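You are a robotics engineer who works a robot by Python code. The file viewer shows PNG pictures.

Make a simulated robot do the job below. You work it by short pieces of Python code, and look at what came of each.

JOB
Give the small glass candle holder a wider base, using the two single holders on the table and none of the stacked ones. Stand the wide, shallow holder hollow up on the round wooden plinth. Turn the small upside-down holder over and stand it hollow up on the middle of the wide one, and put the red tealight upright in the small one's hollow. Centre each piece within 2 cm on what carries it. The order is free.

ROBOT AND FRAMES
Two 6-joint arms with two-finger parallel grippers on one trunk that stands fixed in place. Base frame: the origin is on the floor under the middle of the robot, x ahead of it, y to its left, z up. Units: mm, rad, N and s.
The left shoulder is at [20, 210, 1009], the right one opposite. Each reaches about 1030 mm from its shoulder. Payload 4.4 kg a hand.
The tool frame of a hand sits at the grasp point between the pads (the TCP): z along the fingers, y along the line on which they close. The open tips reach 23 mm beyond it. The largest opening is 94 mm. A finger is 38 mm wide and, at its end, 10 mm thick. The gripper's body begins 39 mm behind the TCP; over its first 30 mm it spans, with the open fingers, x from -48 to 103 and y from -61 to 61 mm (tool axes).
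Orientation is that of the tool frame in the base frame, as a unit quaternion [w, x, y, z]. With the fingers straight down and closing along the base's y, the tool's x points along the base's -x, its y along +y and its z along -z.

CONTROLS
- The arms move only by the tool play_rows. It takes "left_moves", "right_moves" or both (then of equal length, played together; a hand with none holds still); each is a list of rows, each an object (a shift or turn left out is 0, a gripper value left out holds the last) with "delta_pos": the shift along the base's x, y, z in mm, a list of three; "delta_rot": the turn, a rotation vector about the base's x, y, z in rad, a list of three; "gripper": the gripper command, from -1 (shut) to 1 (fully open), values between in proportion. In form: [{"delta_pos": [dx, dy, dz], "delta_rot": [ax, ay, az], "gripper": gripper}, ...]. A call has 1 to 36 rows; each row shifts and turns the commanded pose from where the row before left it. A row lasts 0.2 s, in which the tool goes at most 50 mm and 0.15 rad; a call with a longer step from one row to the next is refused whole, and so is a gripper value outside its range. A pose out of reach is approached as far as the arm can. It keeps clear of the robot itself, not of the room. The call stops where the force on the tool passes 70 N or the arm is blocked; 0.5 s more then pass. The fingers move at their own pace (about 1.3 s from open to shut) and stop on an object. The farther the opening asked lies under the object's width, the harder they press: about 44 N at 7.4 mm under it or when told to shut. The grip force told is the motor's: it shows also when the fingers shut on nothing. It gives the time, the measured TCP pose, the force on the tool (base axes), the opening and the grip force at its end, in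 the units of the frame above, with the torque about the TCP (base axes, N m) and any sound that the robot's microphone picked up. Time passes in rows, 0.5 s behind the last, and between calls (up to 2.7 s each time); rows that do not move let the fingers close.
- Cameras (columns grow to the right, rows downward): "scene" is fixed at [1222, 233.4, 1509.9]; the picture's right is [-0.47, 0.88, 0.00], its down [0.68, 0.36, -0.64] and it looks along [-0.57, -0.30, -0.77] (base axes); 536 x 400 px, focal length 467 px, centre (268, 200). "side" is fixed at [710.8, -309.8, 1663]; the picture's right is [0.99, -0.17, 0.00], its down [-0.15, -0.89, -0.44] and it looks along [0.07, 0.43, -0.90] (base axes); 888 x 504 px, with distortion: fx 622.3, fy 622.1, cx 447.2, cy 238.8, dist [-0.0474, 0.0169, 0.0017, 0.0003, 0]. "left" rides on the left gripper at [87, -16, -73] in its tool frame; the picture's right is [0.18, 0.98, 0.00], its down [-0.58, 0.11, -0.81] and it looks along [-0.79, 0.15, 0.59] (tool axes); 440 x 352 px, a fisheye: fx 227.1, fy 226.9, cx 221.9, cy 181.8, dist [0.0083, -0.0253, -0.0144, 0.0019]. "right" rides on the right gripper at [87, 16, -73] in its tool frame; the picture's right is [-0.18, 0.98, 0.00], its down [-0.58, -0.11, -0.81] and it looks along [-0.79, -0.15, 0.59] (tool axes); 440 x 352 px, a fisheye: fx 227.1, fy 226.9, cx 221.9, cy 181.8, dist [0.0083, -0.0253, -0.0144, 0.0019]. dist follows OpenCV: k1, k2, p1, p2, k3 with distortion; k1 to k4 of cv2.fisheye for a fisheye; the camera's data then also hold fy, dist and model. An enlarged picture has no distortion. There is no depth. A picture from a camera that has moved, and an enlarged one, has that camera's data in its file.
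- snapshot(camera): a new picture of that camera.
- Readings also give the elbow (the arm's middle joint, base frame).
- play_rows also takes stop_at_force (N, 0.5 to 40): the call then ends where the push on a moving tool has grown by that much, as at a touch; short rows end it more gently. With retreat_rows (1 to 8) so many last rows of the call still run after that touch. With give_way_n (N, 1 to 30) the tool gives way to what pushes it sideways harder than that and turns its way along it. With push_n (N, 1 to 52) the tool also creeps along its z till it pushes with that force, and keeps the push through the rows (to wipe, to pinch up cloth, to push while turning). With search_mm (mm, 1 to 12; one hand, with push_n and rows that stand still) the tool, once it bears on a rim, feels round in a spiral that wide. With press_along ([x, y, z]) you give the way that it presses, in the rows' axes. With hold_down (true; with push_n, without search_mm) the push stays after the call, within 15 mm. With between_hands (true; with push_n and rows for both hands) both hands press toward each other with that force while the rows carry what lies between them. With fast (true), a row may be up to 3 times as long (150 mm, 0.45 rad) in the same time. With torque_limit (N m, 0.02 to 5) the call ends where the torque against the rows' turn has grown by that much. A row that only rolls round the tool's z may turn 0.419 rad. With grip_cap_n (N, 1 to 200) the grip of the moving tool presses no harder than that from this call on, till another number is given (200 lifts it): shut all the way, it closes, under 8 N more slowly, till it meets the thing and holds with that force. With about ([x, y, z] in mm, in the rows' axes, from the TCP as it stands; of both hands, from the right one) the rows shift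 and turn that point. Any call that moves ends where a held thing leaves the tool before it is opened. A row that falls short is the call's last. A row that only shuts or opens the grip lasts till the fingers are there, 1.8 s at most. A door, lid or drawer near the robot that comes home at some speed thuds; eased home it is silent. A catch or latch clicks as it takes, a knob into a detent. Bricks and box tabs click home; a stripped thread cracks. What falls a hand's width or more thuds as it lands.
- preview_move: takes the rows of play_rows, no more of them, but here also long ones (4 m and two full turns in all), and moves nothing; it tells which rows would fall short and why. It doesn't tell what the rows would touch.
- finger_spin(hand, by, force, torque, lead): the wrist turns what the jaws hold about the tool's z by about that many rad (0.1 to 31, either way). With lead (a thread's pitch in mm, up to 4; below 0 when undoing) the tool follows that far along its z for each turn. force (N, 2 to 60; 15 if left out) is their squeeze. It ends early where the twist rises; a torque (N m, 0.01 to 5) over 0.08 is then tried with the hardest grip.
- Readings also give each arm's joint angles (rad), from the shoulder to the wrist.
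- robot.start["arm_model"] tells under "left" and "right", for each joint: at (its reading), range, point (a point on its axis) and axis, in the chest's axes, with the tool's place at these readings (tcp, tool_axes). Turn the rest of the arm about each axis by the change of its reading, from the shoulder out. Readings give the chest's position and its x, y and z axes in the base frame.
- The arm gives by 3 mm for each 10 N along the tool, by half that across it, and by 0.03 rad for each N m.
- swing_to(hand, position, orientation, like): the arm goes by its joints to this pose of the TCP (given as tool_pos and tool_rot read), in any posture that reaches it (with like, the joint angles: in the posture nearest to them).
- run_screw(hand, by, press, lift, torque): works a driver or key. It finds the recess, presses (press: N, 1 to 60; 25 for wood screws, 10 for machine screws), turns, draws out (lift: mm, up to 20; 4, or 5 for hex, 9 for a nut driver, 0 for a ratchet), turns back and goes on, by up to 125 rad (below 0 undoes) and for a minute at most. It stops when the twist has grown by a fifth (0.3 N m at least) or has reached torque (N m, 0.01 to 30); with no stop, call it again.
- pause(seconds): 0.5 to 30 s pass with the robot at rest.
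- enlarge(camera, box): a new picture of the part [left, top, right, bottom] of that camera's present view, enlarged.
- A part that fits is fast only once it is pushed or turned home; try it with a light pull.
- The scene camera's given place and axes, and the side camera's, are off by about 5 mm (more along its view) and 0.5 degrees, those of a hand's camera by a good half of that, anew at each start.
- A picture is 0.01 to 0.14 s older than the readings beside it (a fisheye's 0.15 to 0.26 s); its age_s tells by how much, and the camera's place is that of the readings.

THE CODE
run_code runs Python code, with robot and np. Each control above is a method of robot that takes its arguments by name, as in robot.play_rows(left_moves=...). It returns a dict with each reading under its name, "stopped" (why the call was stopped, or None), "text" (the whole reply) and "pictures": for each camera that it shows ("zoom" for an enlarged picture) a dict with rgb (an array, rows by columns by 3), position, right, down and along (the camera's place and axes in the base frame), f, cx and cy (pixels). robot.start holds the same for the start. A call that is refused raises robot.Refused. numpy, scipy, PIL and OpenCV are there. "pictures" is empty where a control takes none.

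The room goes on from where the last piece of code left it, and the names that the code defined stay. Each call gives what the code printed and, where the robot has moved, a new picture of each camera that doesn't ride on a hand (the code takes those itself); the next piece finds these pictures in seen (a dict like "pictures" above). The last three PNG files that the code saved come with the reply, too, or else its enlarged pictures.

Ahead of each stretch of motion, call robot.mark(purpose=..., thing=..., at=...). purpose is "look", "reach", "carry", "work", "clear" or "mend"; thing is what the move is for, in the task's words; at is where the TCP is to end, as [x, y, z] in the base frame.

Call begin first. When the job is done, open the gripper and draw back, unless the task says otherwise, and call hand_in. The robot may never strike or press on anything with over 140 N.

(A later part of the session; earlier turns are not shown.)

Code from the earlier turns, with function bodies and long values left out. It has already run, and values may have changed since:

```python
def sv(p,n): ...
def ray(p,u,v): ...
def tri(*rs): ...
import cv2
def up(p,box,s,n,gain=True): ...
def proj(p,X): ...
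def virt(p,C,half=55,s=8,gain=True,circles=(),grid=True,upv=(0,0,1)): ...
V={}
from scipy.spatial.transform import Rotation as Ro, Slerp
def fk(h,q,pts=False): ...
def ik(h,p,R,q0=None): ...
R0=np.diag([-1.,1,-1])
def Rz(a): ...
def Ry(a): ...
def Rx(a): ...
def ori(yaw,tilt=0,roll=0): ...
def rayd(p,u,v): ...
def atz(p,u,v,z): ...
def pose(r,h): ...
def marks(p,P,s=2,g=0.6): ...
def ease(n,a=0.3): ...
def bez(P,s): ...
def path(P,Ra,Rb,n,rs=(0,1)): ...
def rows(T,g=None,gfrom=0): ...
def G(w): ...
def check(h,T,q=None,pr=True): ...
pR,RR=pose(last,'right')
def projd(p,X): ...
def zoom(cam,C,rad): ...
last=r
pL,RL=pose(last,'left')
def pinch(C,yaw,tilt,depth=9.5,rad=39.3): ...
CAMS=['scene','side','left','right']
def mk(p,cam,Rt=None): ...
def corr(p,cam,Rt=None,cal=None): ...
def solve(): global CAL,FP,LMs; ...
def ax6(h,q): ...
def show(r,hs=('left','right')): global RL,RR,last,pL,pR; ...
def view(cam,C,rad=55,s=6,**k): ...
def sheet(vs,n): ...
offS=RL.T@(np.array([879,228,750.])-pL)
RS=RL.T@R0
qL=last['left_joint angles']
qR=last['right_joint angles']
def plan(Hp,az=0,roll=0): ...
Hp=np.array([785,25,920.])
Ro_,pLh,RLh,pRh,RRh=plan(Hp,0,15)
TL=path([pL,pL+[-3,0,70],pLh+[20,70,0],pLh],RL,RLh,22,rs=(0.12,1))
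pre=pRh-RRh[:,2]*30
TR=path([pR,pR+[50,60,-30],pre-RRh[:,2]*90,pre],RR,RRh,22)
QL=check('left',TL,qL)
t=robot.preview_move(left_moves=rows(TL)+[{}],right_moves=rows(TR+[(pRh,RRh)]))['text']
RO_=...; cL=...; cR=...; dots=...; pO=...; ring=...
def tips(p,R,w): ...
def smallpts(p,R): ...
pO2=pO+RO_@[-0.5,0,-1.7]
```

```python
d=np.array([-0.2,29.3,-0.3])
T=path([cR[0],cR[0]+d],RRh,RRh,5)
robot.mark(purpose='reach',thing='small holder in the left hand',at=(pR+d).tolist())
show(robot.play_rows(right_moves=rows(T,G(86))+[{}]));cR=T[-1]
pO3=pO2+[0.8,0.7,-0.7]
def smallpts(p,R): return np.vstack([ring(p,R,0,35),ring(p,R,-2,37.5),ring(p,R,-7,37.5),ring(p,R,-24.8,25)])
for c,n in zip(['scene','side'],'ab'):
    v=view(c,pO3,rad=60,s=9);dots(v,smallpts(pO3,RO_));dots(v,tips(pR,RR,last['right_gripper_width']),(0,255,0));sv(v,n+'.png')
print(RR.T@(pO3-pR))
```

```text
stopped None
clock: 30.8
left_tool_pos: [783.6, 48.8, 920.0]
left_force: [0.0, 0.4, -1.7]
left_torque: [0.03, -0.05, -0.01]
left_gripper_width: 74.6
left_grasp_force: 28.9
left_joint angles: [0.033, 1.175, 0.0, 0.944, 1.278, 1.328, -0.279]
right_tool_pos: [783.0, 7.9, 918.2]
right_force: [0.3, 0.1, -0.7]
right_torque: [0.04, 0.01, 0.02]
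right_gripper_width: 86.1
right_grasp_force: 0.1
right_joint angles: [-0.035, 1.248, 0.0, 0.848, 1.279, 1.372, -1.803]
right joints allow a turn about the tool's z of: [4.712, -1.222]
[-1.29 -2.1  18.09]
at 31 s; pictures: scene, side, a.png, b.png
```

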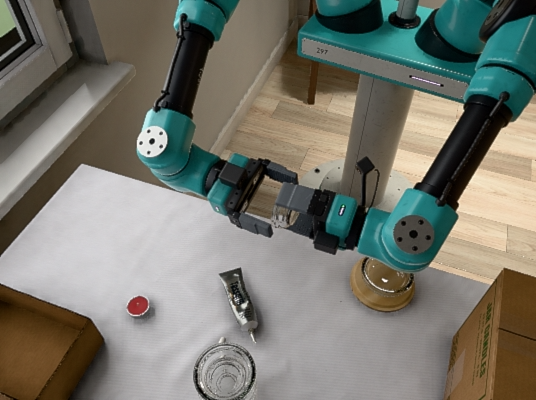

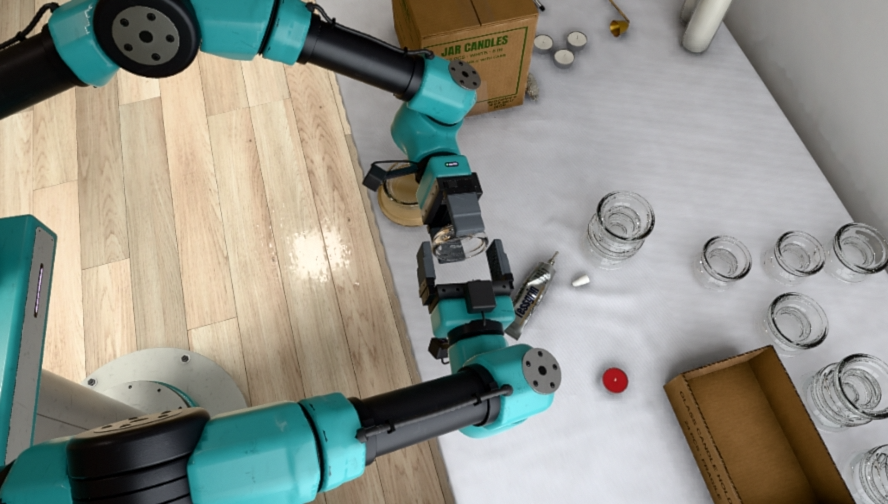

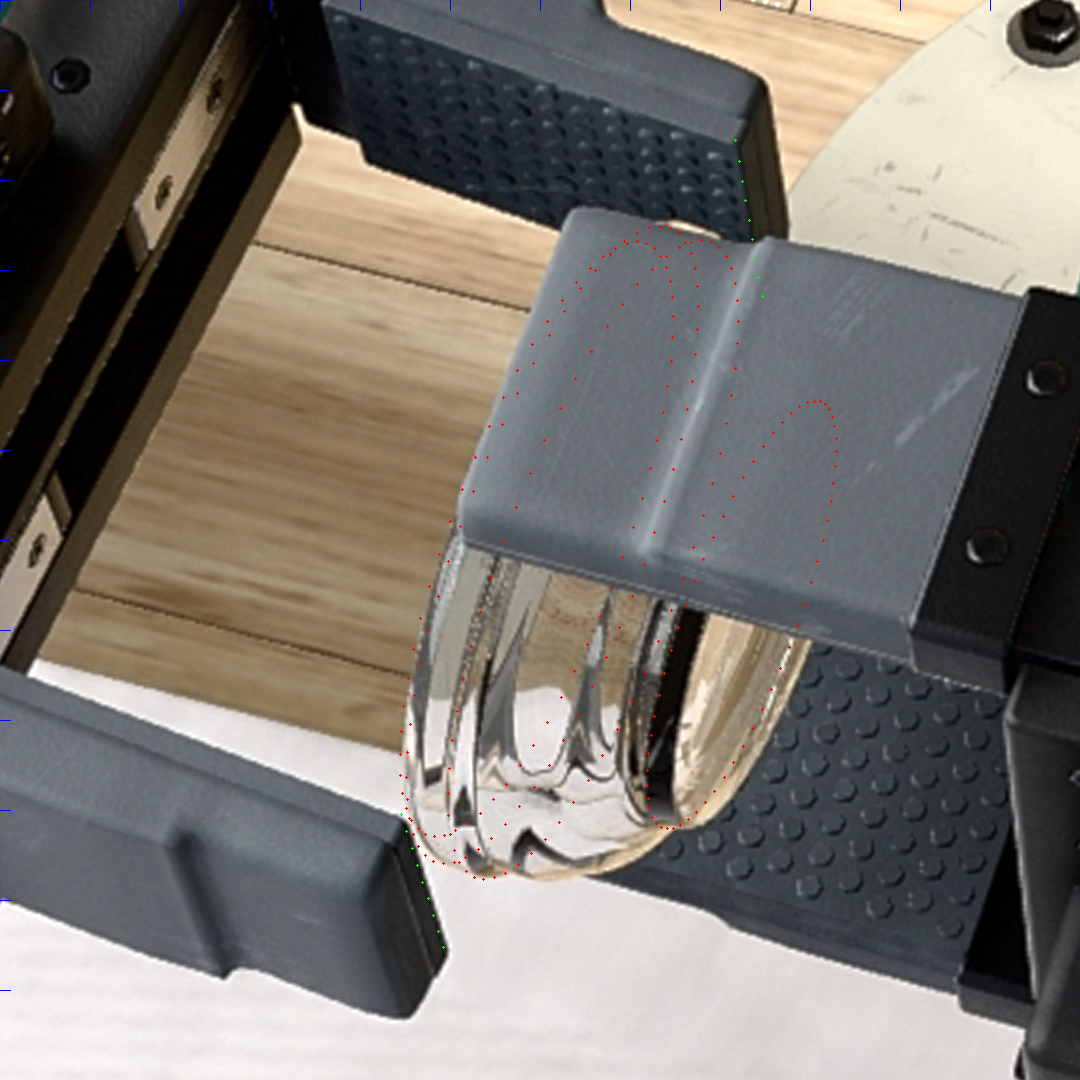

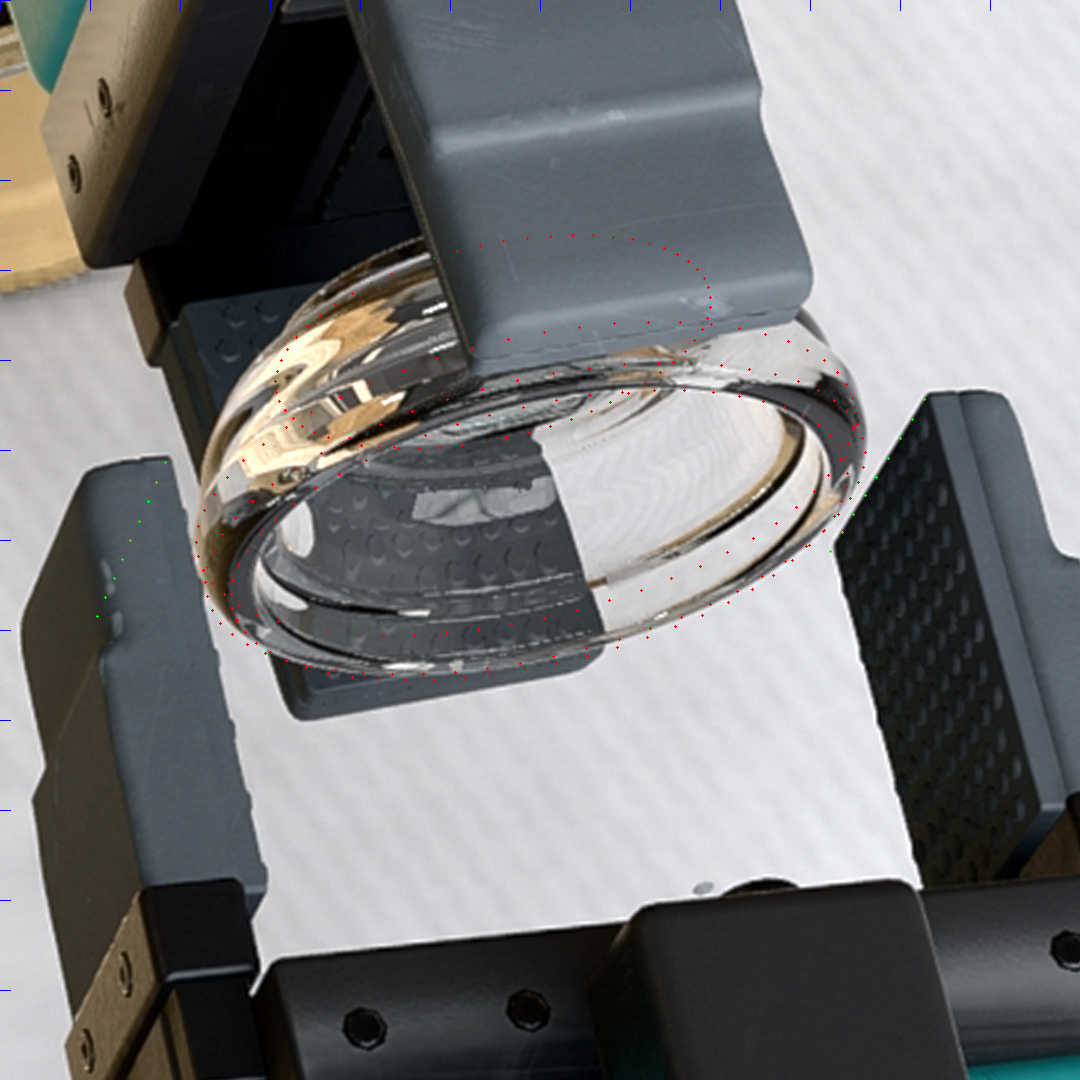

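```python
d=np.array([1.3,1.5,0.2])
show(robot.play_rows(right_moves=[dict(delta_pos=d.tolist()),dict(gripper=-1),{},{}],grip_cap_n=30));cR=(cR[0]+d,cR[1])
pO3=pO3+[0,0.4,0]
for c,n in zip(['scene','side','right'],'abc'):
    v=view(c,pO3,rad=60,s=8);dots(v,smallpts(pO3,RO_));dots(v,tips(pR,RR,last['right_gripper_width']),(0,255,0));sv(v,n+'.png')
print(RR.T@(pO3-pR))
```

```text
stopped None
clock: 32.2
left_tool_pos: [783.6, 48.8, 920.0]
left_force: [-0.6, 0.1, -1.3]
left_mean force: [-0.05, 0.36, -0.48]
left_torque: [0.01, 0.01, 0.04]
left_gripper_width: 74.6
left_grasp_force: 28.5
left_joint angles: [0.033, 1.175, 0.0, 0.944, 1.278, 1.328, -0.279]
right_tool_pos: [784.4, 10.0, 918.1]
right_force: [-0.6, 0.2, 0.1]
right_mean force: [-0.02, -0.01, 0.45]
right_torque: [0.04, -0.01, -0.01]
right_gripper_width: 75.3
right_grasp_force: 29.0
right_joint angles: [-0.037, 1.253, 0.0, 0.838, 1.279, 1.372, -1.798]
right joints allow a turn about the tool's z of: [4.712, -1.222]
[-1.03 -0.72 16.4 ]
at 32 s; pictures: scene, side, a.png, b.png, c.png
```

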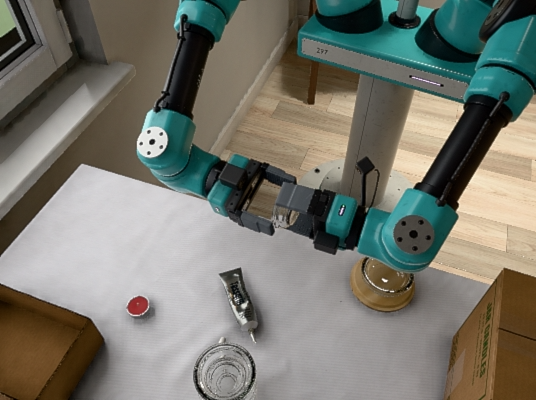

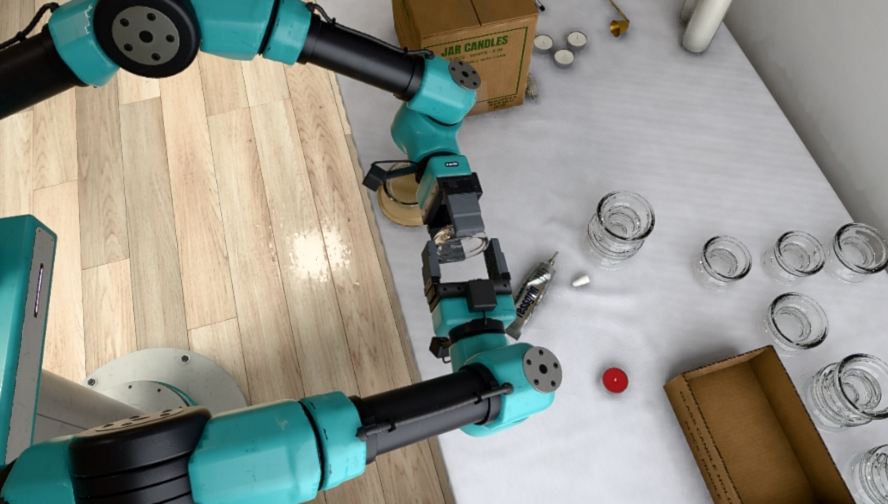

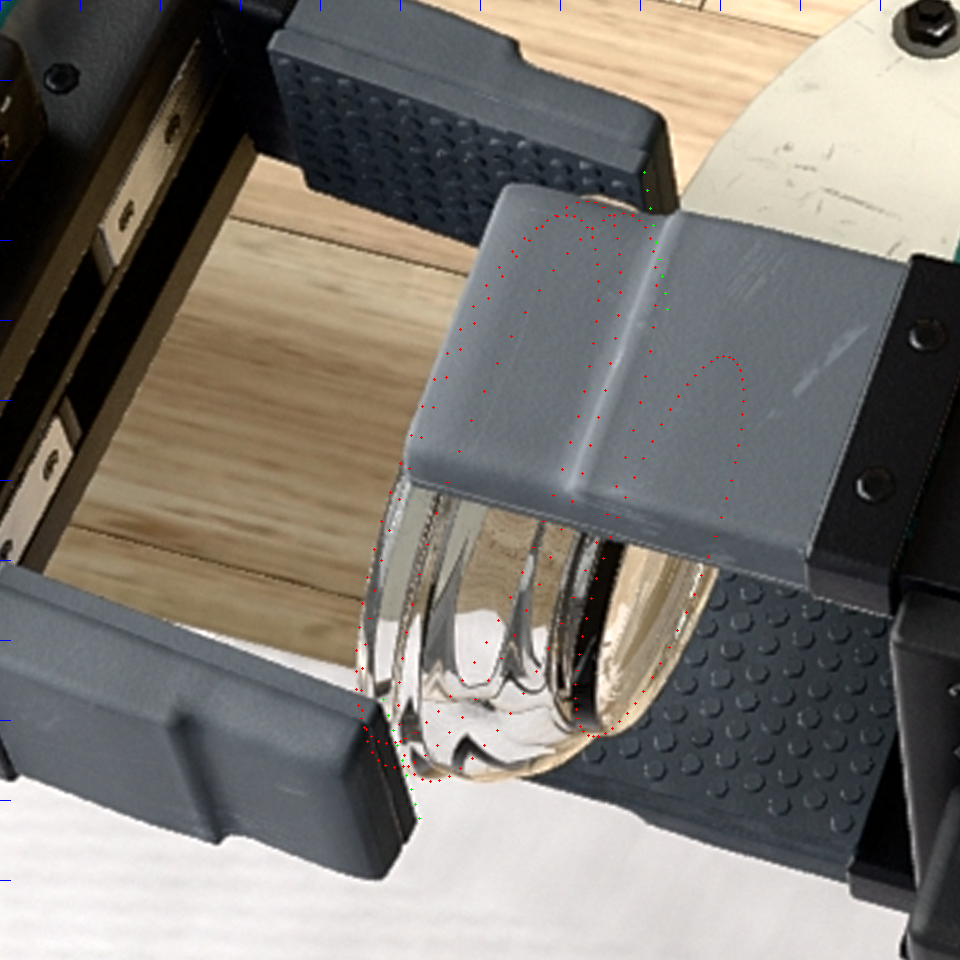

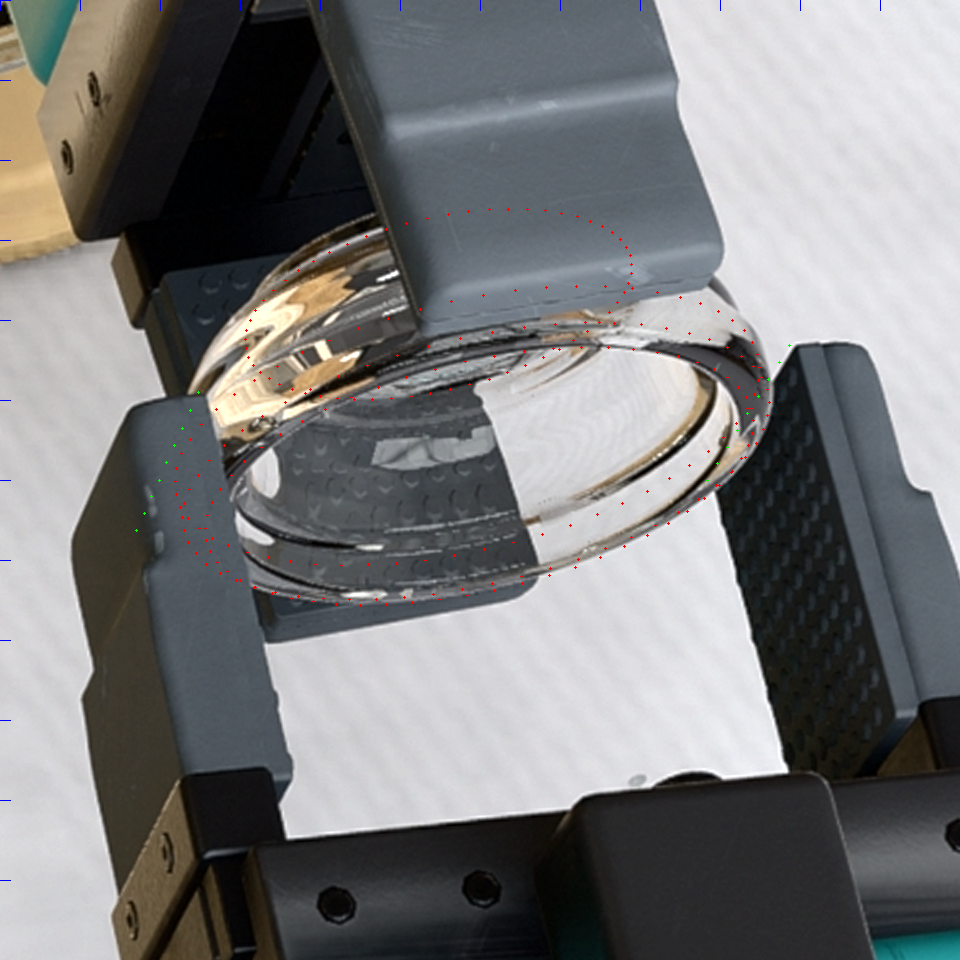

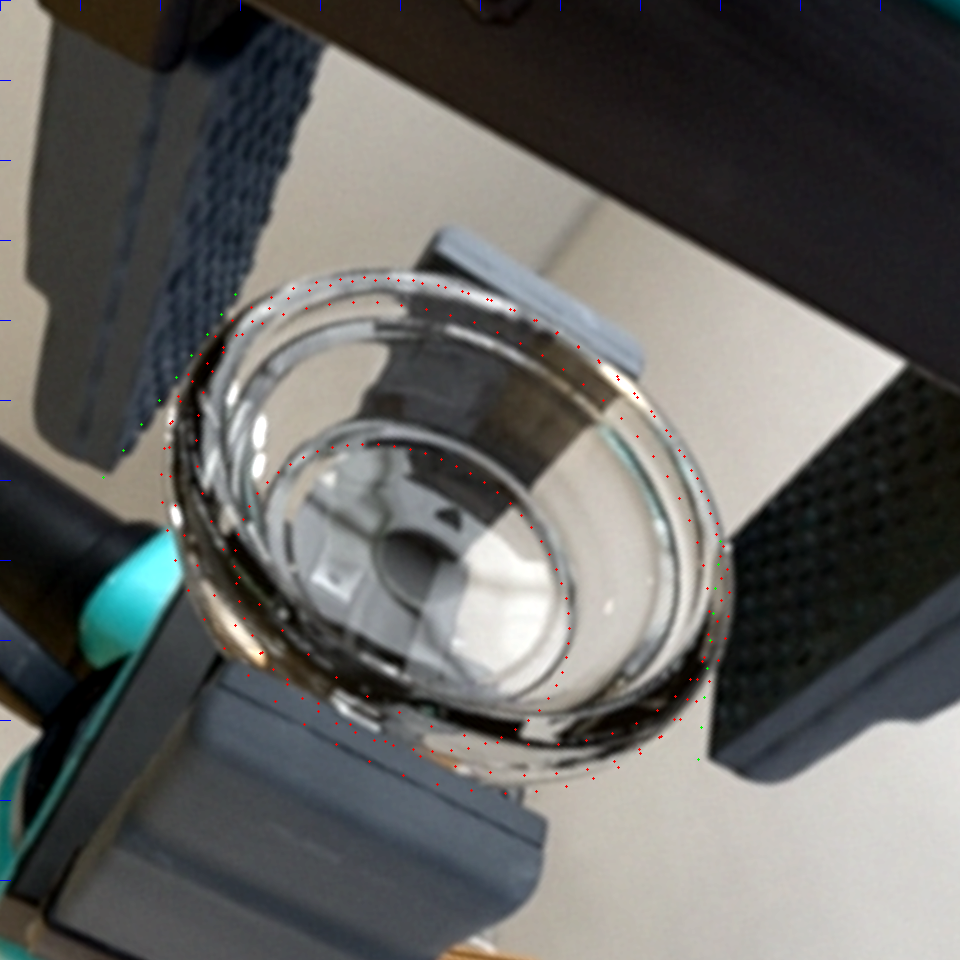

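```python
endL=np.array([520,360,1050.])
robot.mark(purpose='clear',thing='small holder',at=endL.tolist())
show(robot.play_rows(left_moves=[dict(gripper=1)]))
offO=np.array([-1.0,0,17.0]);RO_R=np.diag([1.,-1,-1])
vs=[dots(view(c,pO3,rad=60,s=5),smallpts(pO3,RO_)) for c in ['scene','side','right']];sheet(vs,'a.png')
W2=np.array([738.7,214.5,793.])
Rw=ori(120);hw=W2+[0,0,23+19+10]-(Rw@offO)*[1,1,0]
TL=path([cL[0],cL[0]+[0,75,0],cL[0]+[-200,70,80],endL],RLh,RLh,16);TL=TL+[TL[-1]]*8
TR=path([cR[0],cR[0]+[-15,80,0],hw+[0,0,60],hw],RRh,Rw,19,rs=(0,0.97));TR=[TR[0]]*5+TR
QL=check('left',TL,last['left_joint angles']);QR=check('right',TR,last['right_joint angles'])
def spheres(h,q):
    T,R,P=fk(h,q,True);a=ax6(h,q)*(-1 if h=='left' else 1);S=[]
    def seg(A,B,r,n=8): S.extend([(*(A+(B-A)*t),r) for t in np.linspace(0,1,n)])
    seg(P[1],P[3],65);seg(P[3],P[5]+70*a,48,14);seg(P[5],P[5]+70*a,55,3);seg(P[5],T-90*R[:,2],55,4)
    for y in(-45,0,45): seg(T+R@[0,y,-80],T+R@[0,y,10],28,5)
    S.append((*(T+R@[90,0,-75]),35));return np.array(S)
for ql,qr,(p,R) in zip(QL,QR,TR):
    A,B=spheres('left',ql),spheres('right',qr)
    dd=(np.linalg.norm(A[:,None,:3]-B[None,:,:3],axis=2)-A[:,None,3]-B[None,:,3]).min()
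    bx=lambda S:(np.linalg.norm(np.maximum(np.c_[765-S[:,0],356-S[:,1],S[:,2]-975],0),axis=1)-S[:,3]).min()
    print(round(dd),round(bx(A)),round(bx(B)),smallpts(p+R@offO,R@RO_R)[:,2].min().round(),(B[:,2]-B[:,3]).min().round())
print(robot.preview_move(left_moves=rows(TL)+[{}],right_moves=rows(TR)+[dict(delta_pos=[0,0,-30])])['text'])
```

```text
stopped None
clock: 33.0
left_tool_pos: [783.6, 48.8, 920.1]
left_force: [0.3, -0.6, -0.2]
left_mean force: [-0.26, 0.0, -0.29]
left_torque: [-0.02, 0.0, 0.02]
left_gripper_width: 93.7
left_grasp_force: 0.0
left_joint angles: [0.033, 1.175, 0.0, 0.944, 1.278, 1.328, -0.279]
right_tool_pos: [784.4, 10.1, 917.9]
right_force: [0.8, 0.0, 0.3]
right_mean force: [0.07, 0.03, -0.17]
right_torque: [-0.04, 0.01, 0.02]
right_gripper_width: 75.3
right_grasp_force: 29.2
right_joint angles: [-0.037, 1.253, 0.0, 0.838, 1.278, 1.372, -1.796]
left joints allow a turn about the tool's z of: [2.618, -3.142]
left err 0.0 dq [0.06 0.07 0.   0.1  0.04 0.06 0.04] end [ 0.48  0.53  0.    1.65  1.05  1.65 -0.48] min|j6| 1.33 step 44.9 0.0
right err 0.0 dq [0.05 0.03 0.   0.02 0.11 0.03 0.04] end [-0.59  1.48  0.    0.61 -0.3   1.26 -1.38] min|j6| 1.17 step 18.9 0.118
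-35 73 309 883.0 798.0
-31 70 309 883.0 798.0
-23 62 309 883.0 798.0
-11 51 309 883.0 798.0
4 38 309 883.0 798.0
14 26 309 883.0 798.0
27 17 306 883.0 799.0
43 16 299 882.0 802.0
63 28 287 880.0 807.0
84 49 272 878.0 814.0
108 78 254 876.0 821.0
137 107 235 873.0 830.0
169 136 216 870.0 839.0
200 161 197 867.0 848.0
225 180 179 861.0 857.0
241 191 162 855.0 865.0
235 196 145 849.0 861.0
205 196 131 843.0 854.0
176 196 118 836.0 846.0
149 196 107 829.0 837.0
127 196 100 822.0 829.0
110 196 84 815.0 821.0
100 196 73 810.0 814.0
98 196 70 805.0 809.0
98 196 69 803.0 807.0
every row is in reach
at 33 s; pictures: scene, side, a.png
```

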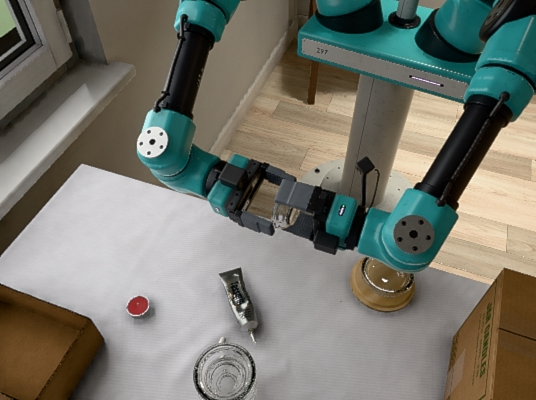

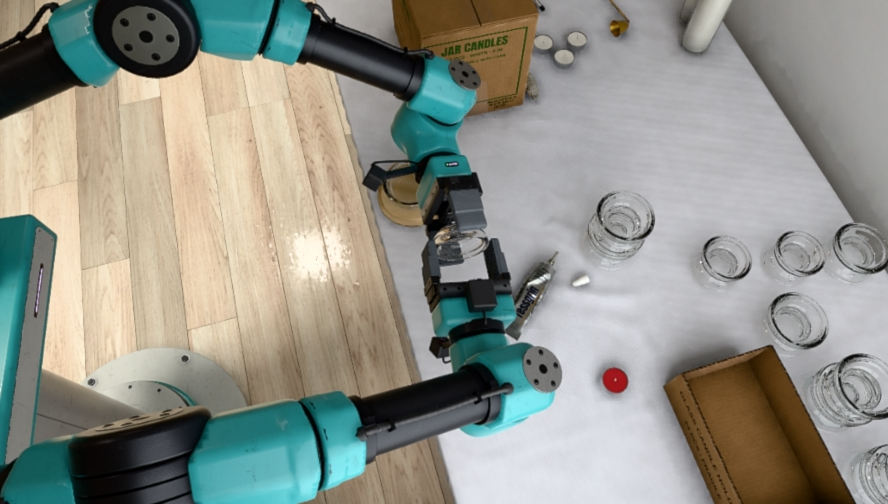

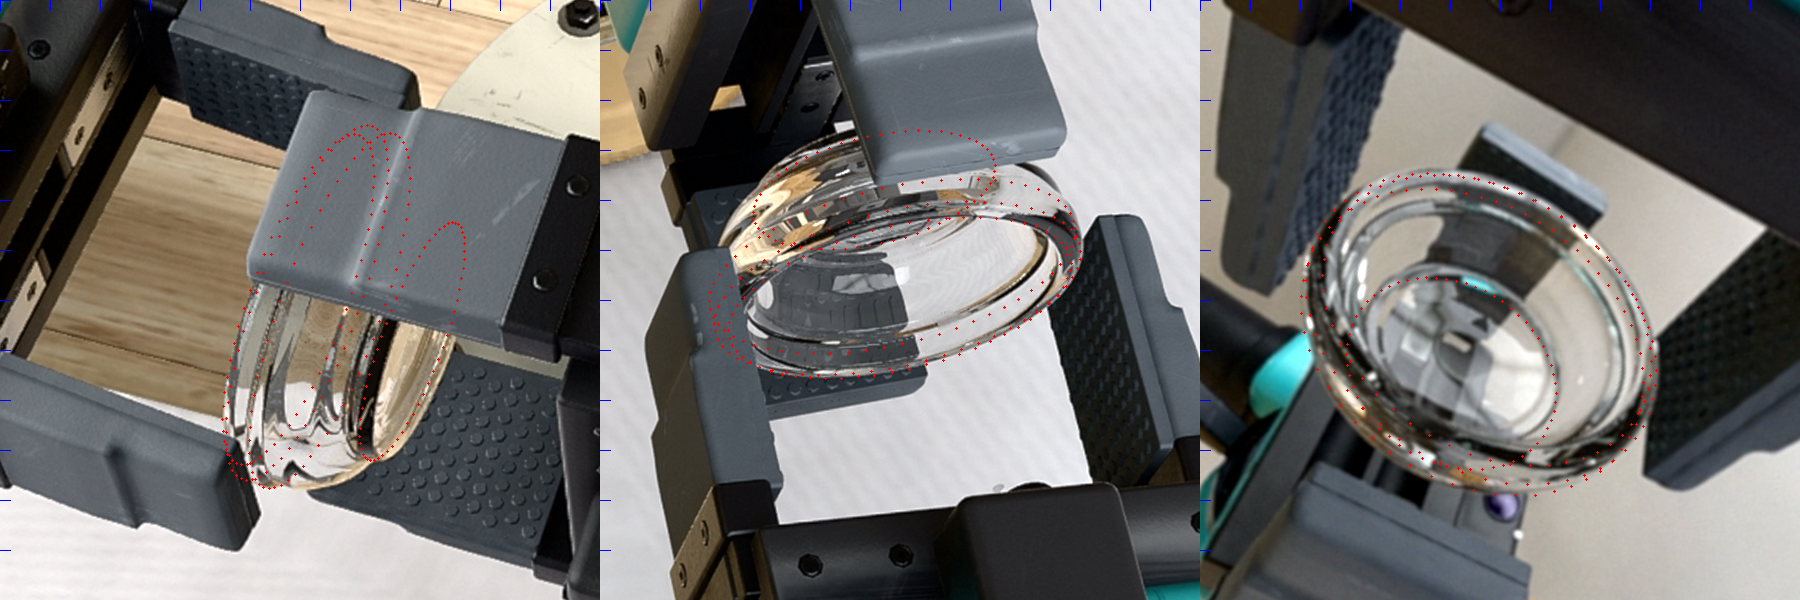

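```python
TL=path([cL[0],cL[0]+[-10,55,3],cL[0]+[-200,45,75],endL],RLh,RLh,16);TL=TL+[TL[-1]]*8
robot.mark(purpose='carry',thing='small holder',at=(hw-[0,0,29]).tolist())
show(robot.play_rows(left_moves=rows(TL)+[{}],right_moves=rows(TR)+[{}]));cL=TL[-1];cR=TR[-1];print(hw,Ro.from_matrix(RR@Rw.T).as_rotvec()*57.3)
def widepts(C): return np.vstack([ring(C,np.eye(3),0,43.5),ring(C,np.eye(3),-2,45.5),ring(C,np.eye(3),-9,45.5)])
for c,n in zip(['scene','side','right'],'abc'):
    v=view(c,W2+[0,0,10],rad=65,s=7.5);dots(v,smallpts(pR+RR@offO,RR@RO_R));dots(v,widepts(W2),(0,0,255));dots(v,tips(pR,RR,last['right_gripper_width']),(0,255,0));sv(v,n+'.png')
```

```text
stopped None
clock: 38.1
left_tool_pos: [519.0, 359.7, 1049.5]
left_force: [-0.4, 0.9, 0.0]
left_torque: [0.01, 0.02, -0.02]
left_gripper_width: 93.7
left_grasp_force: 0.0
left_joint angles: [0.478, 0.531, 0.0, 1.649, 1.045, 1.653, -0.48]
right_tool_pos: [737.5, 212.7, 843.7]
right_force: [-0.8, 0.1, -0.9]
right_torque: [-0.01, 0.0, 0.0]
right_gripper_width: 75.3
right_grasp_force: 28.7
right_joint angles: [-0.592, 1.484, 0.0, 0.618, -0.305, 1.257, -1.374]
left joints allow a turn about the tool's z of: [2.443, -3.491]
right joints allow a turn about the tool's z of: [4.363, -1.571]
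[739.2  213.63 845.  ] [-0.1   0.06 -0.16]
at 38 s; pictures: scene, side, a.png, b.png, c.png
```

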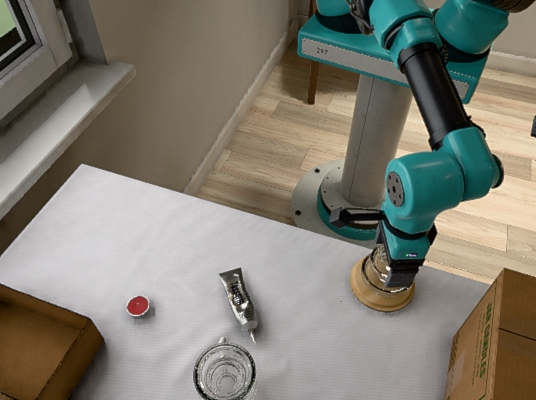

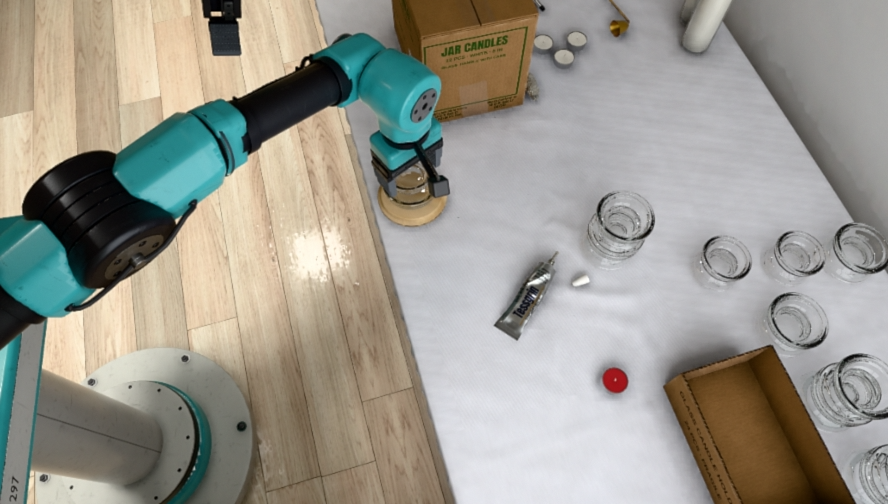

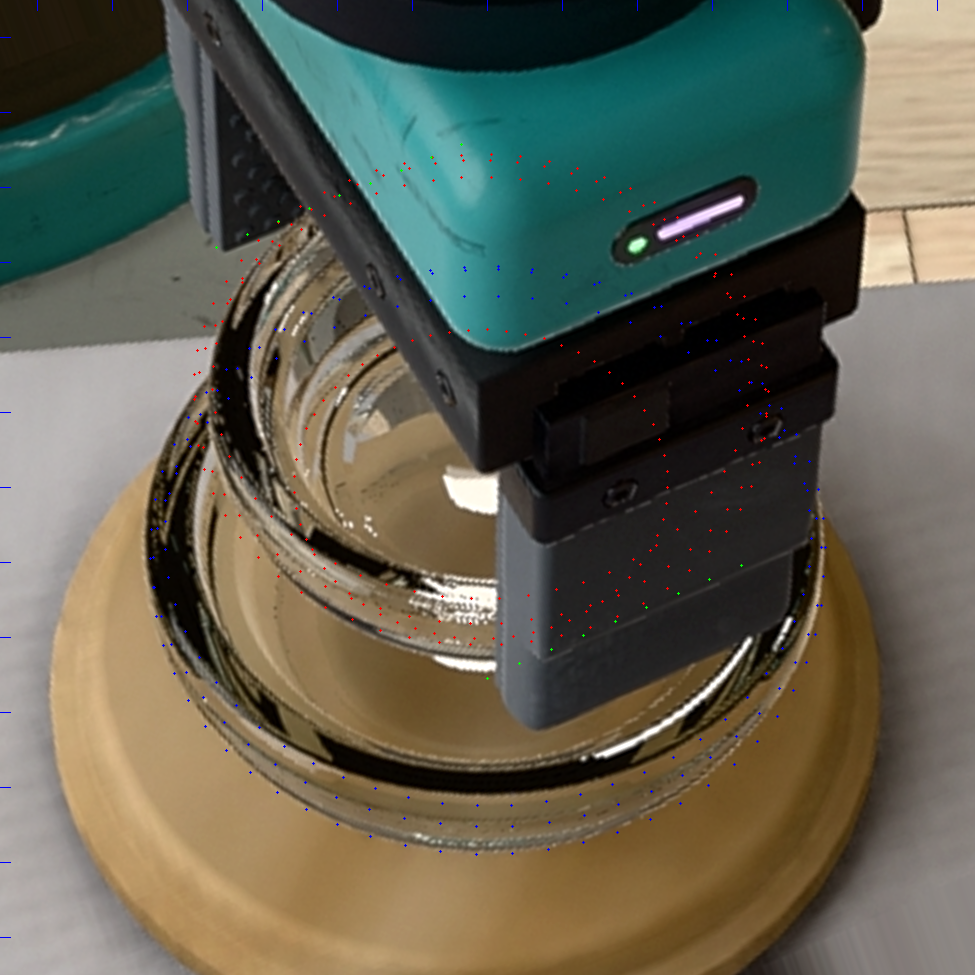

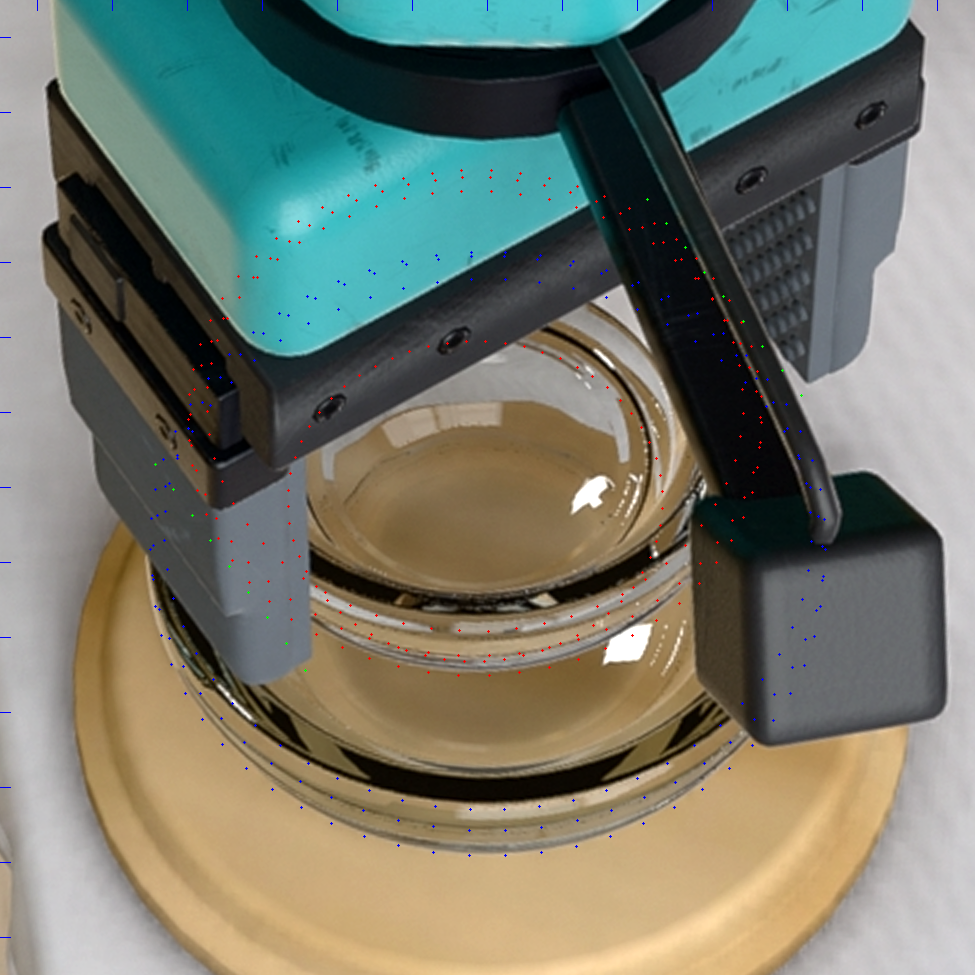

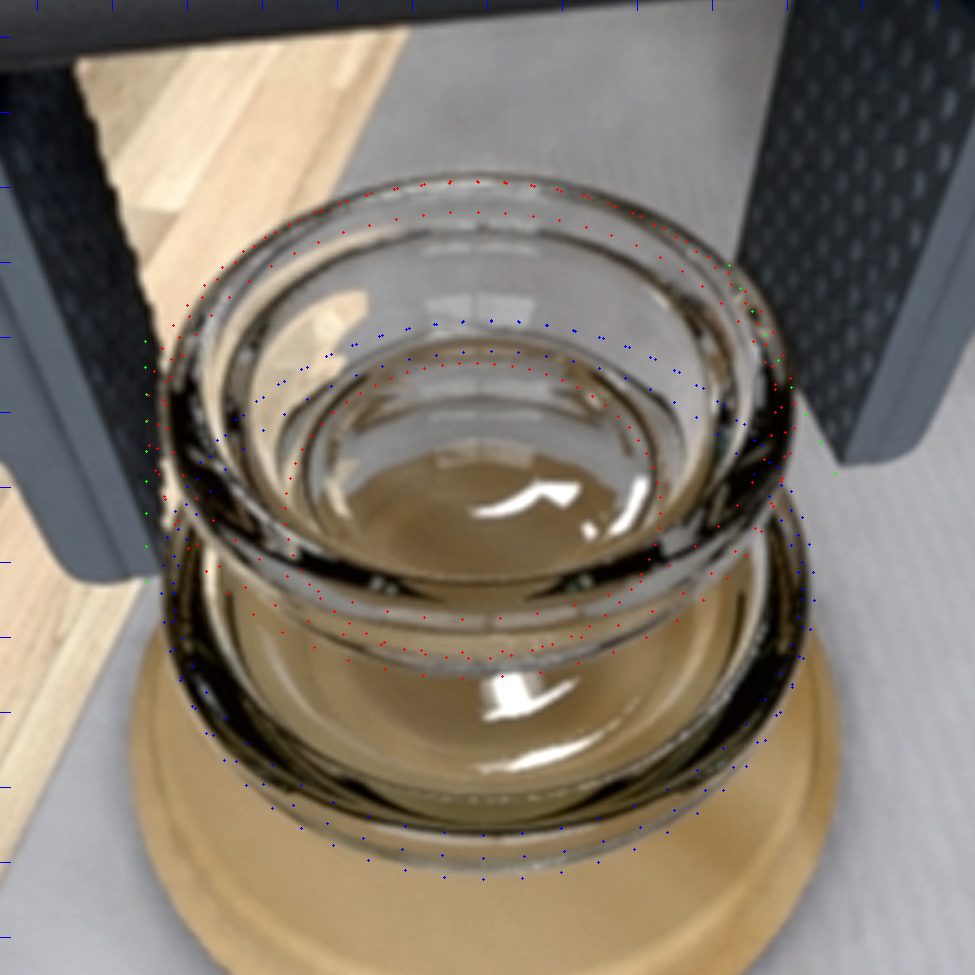

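```python
show(robot.play_rows(right_moves=[dict(delta_pos=[0.1,-0.1,-4.4])]*5+[dict(delta_pos=[0,0,-1.2])]*8+[{}],stop_at_force=5),['right'])
for c,n in zip(['scene','side','right'],'abc'):
    v=view(c,W2,rad=65,s=7.5);dots(v,tips(pR,RR,last['right_gripper_width']),(0,255,0));sv(v,n+'.png')
v=view('left',W2,rad=65,s=7.5);sv(v,'a.png');print(v['elev'])
```

```text
stopped stopped in row 11 (right hand): the force on the tool changed by as much as was asked; the commanded pose now lies on the row's line, as far along as the tool got
clock: 40.8
right_tool_pos: [740.1, 213.3, 819.2]
right_force: [-0.5, -0.2, 1.1]
right_torque: [0.02, 0.03, -0.01]
right_gripper_width: 75.3
right_grasp_force: 29.0
right_joint angles: [-0.581, 1.517, 0.0, 0.607, -0.309, 1.232, -1.375]
right joints allow a turn about the tool's z of: [4.363, -1.571]
stopped in row 11 (right hand): the force on the tool changed by as much as was asked; the commanded pose now lies on the row's line, as far along as the tool got
38.16074072003878
at 41 s; pictures: scene, side, b.png, c.png, a.png
```

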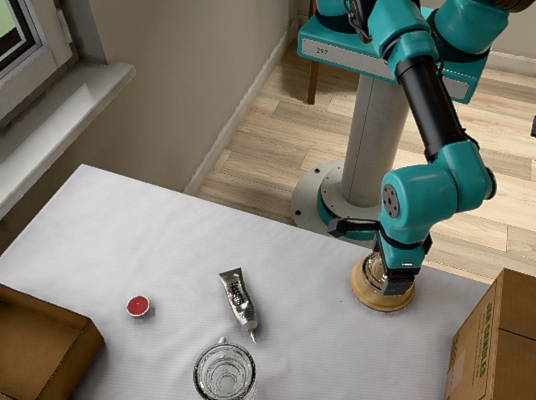

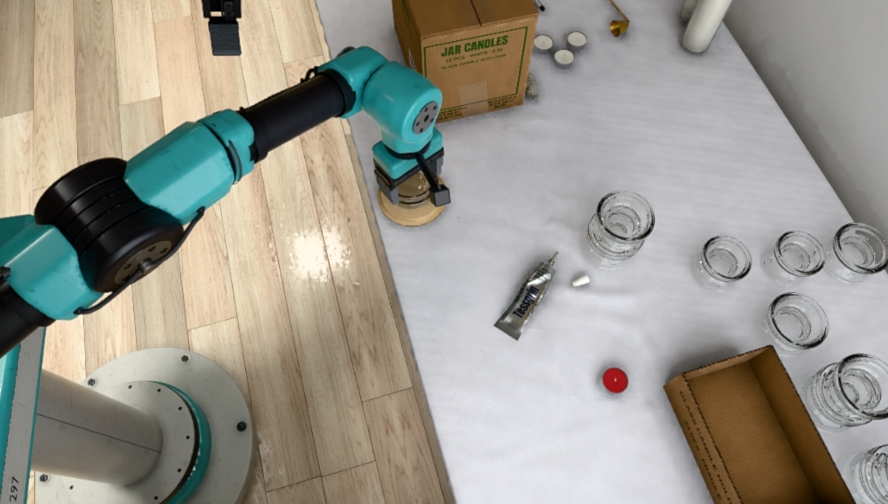

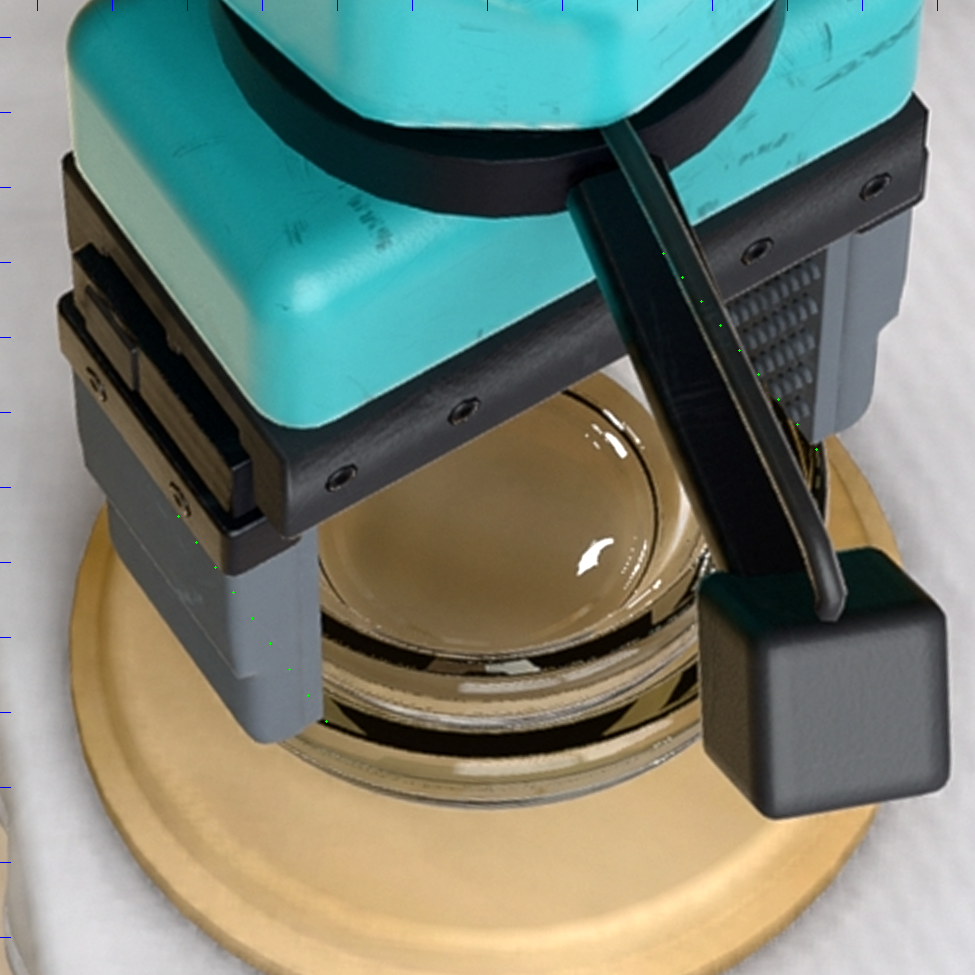

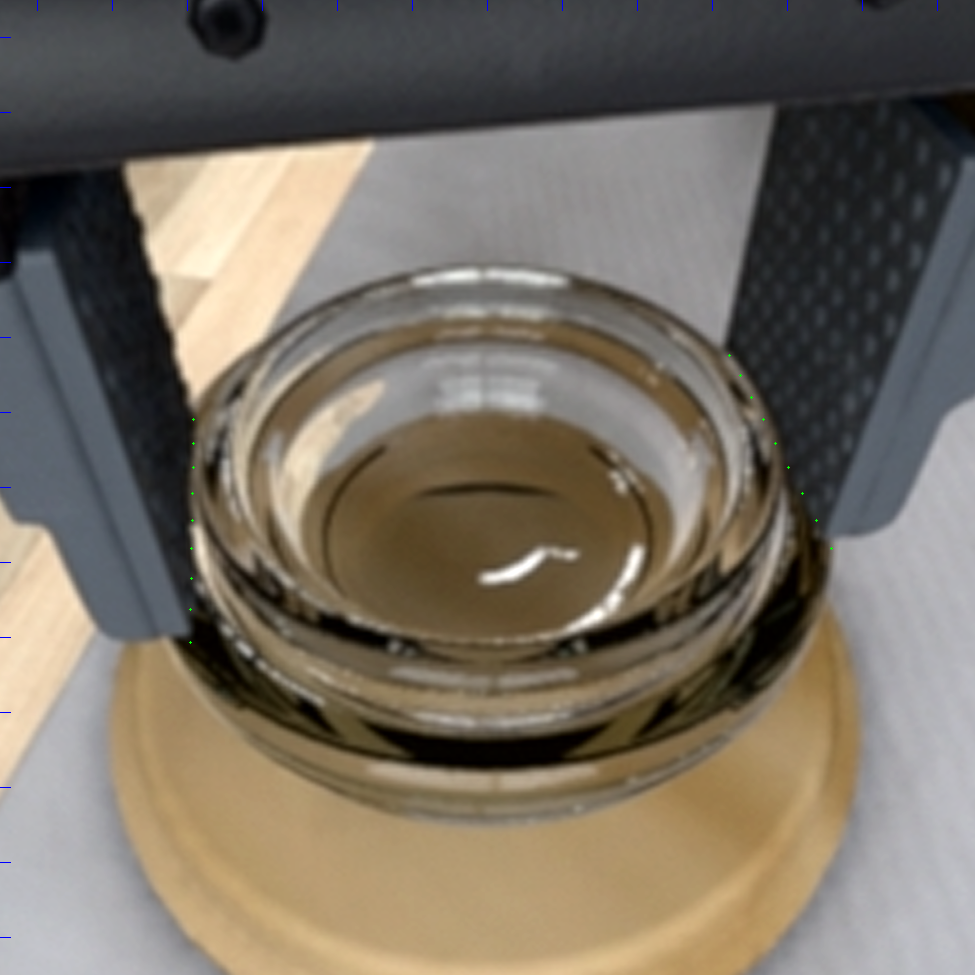

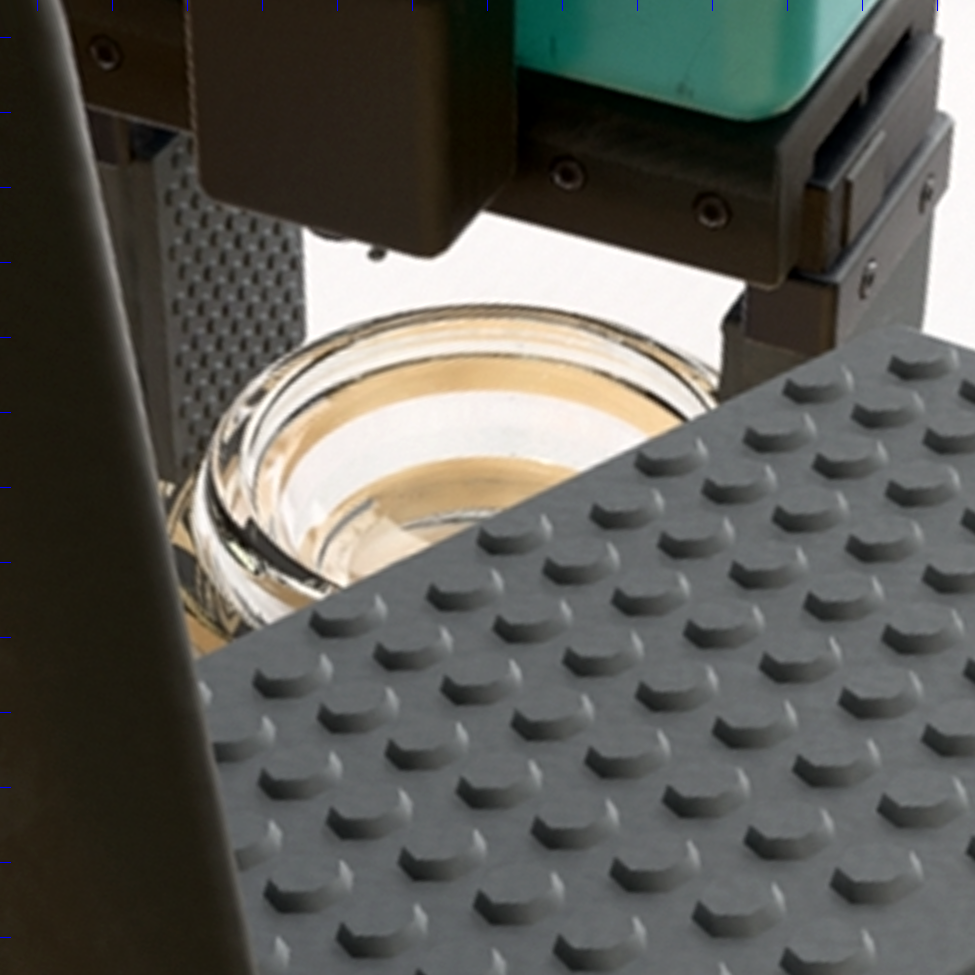

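```python
robot.mark(purpose='clear',thing='small holder',at=(pR+[0,0,30]).tolist())
show(robot.play_rows(right_moves=[dict(gripper=G(88))]),['right'])
for c,n in zip(['side','right'],'bc'):
    v=view(c,W2,rad=65,s=6);sv(v,n+'.png')
TE=np.array([985.3,-144.5,764.6])
Rt=ori(-8,47,180);corner=np.array([-18.7,0,23])
pt=TE-[0,0,7]-Rt@corner;ht=pt+[-10,1.5,28];print(pt,Rt@corner)
TR=path([pR,pR+[0,0,85],ht+[-70,15,70],ht],Rw,Rt,20,rs=(0.1,0.97))
QR=check('right',TR+[(pt,Rt)],last['right_joint angles']);A=spheres('left',last['left_joint angles'])
for qr,(p,R) in zip(QR,TR):
    B=spheres('right',qr)
    dd=(np.linalg.norm(A[:,None,:3]-B[None,:,:3],axis=2)-A[:,None,3]-B[None,:,3]).min()
    st=(np.hypot(np.maximum(np.hypot(B[:,0]-1041,B[:,1]-71)-48,0),np.maximum(B[:,2]-860,0))-B[:,3]).min()
    print(p,round(dd),round(st),tips(p,R,100)[:,2].min().round(),qr[3:])
print(robot.preview_move(right_moves=rows(TR+[(pt,Rt)]))['text'])
```

```text
stopped None
clock: 41.3
right_tool_pos: [740.1, 213.3, 819.1]
right_force: [-1.1, 0.1, 0.4]
right_mean force: [0.02, 0.11, -0.07]
right_torque: [-0.01, 0.0, -0.01]
right_gripper_width: 88.2
right_grasp_force: 0.0
right_joint angles: [-0.581, 1.517, 0.0, 0.607, -0.309, 1.232, -1.375]
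right joints allow a turn about the tool's z of: [4.363, -1.571]
[ 981.27 -143.93  786.96] [  4.03  -0.57 -29.36]
right err 0.0 dq [0.05 0.09 0.   0.15 0.13 0.06 0.14] end [-0.07  1.47  0.    0.73 -1.37  0.4  -1.91] min|j6| 0.39 step 38.0 0.087
[740.1 213.3 819.1] 101 184 796.0 [ 0.61 -0.31  1.23 -1.38]
[740.16 213.18 821.84] 101 184 799.0 [ 0.61 -0.31  1.23 -1.38]
[740.75 211.94 828.09] 101 184 805.0 [ 0.61 -0.31  1.24 -1.38]
[742.81 207.62 836.8 ] 105 183 814.0 [ 0.61 -0.31  1.25 -1.38]
[747.39 198.16 846.57] 110 180 823.0 [ 0.66 -0.34  1.23 -1.4 ]
[755.12 182.39 855.99] 117 175 830.0 [ 0.74 -0.4   1.17 -1.43]
[765.97 160.64 863.93] 130 169 836.0 [ 0.82 -0.48  1.11 -1.46]
[779.27 134.48 869.79] 150 161 840.0 [ 0.9  -0.56  1.05 -1.5 ]
[794.56 105.14 873.56] 173 147 843.0 [ 0.96 -0.64  0.99 -1.53]
[811.43  73.61 875.32] 200 125 843.0 [ 1.02 -0.73  0.92 -1.56]
[829.52  40.9  875.15] 231 106 842.0 [ 1.06 -0.82  0.86 -1.59]
[848.45   8.02 873.13] 264 91 840.0 [ 1.09 -0.92  0.79 -1.62]
[867.83 -24.03 869.33] 282 82 836.0 [ 1.1  -1.02  0.73 -1.64]
[887.28 -54.25 863.85] 285 80 830.0 [ 1.1  -1.11  0.66 -1.67]
[906.43 -81.63 856.76] 287 83 824.0 [ 1.09 -1.21  0.6  -1.69]
[ 924.69 -104.93  848.23] 289 90 816.0 [ 1.06 -1.31  0.54 -1.7 ]
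[ 940.83 -122.44  838.98] 289 96 808.0 [ 1.02 -1.4   0.48 -1.71]
[ 953.83 -133.66  830.02] 289 101 800.0 [ 0.98 -1.49  0.43 -1.71]
[ 963.23 -139.51  822.44] 289 103 793.0 [ 0.94 -1.55  0.4  -1.7 ]
[ 968.98 -141.84  817.2 ] 289 103 788.0 [ 0.9  -1.52  0.39 -1.75]
[ 971.27 -142.43  814.96] 289 103 786.0 [ 0.87 -1.49  0.39 -1.77]
every row is in reach
at 41 s; pictures: scene, side, b.png, c.png
```

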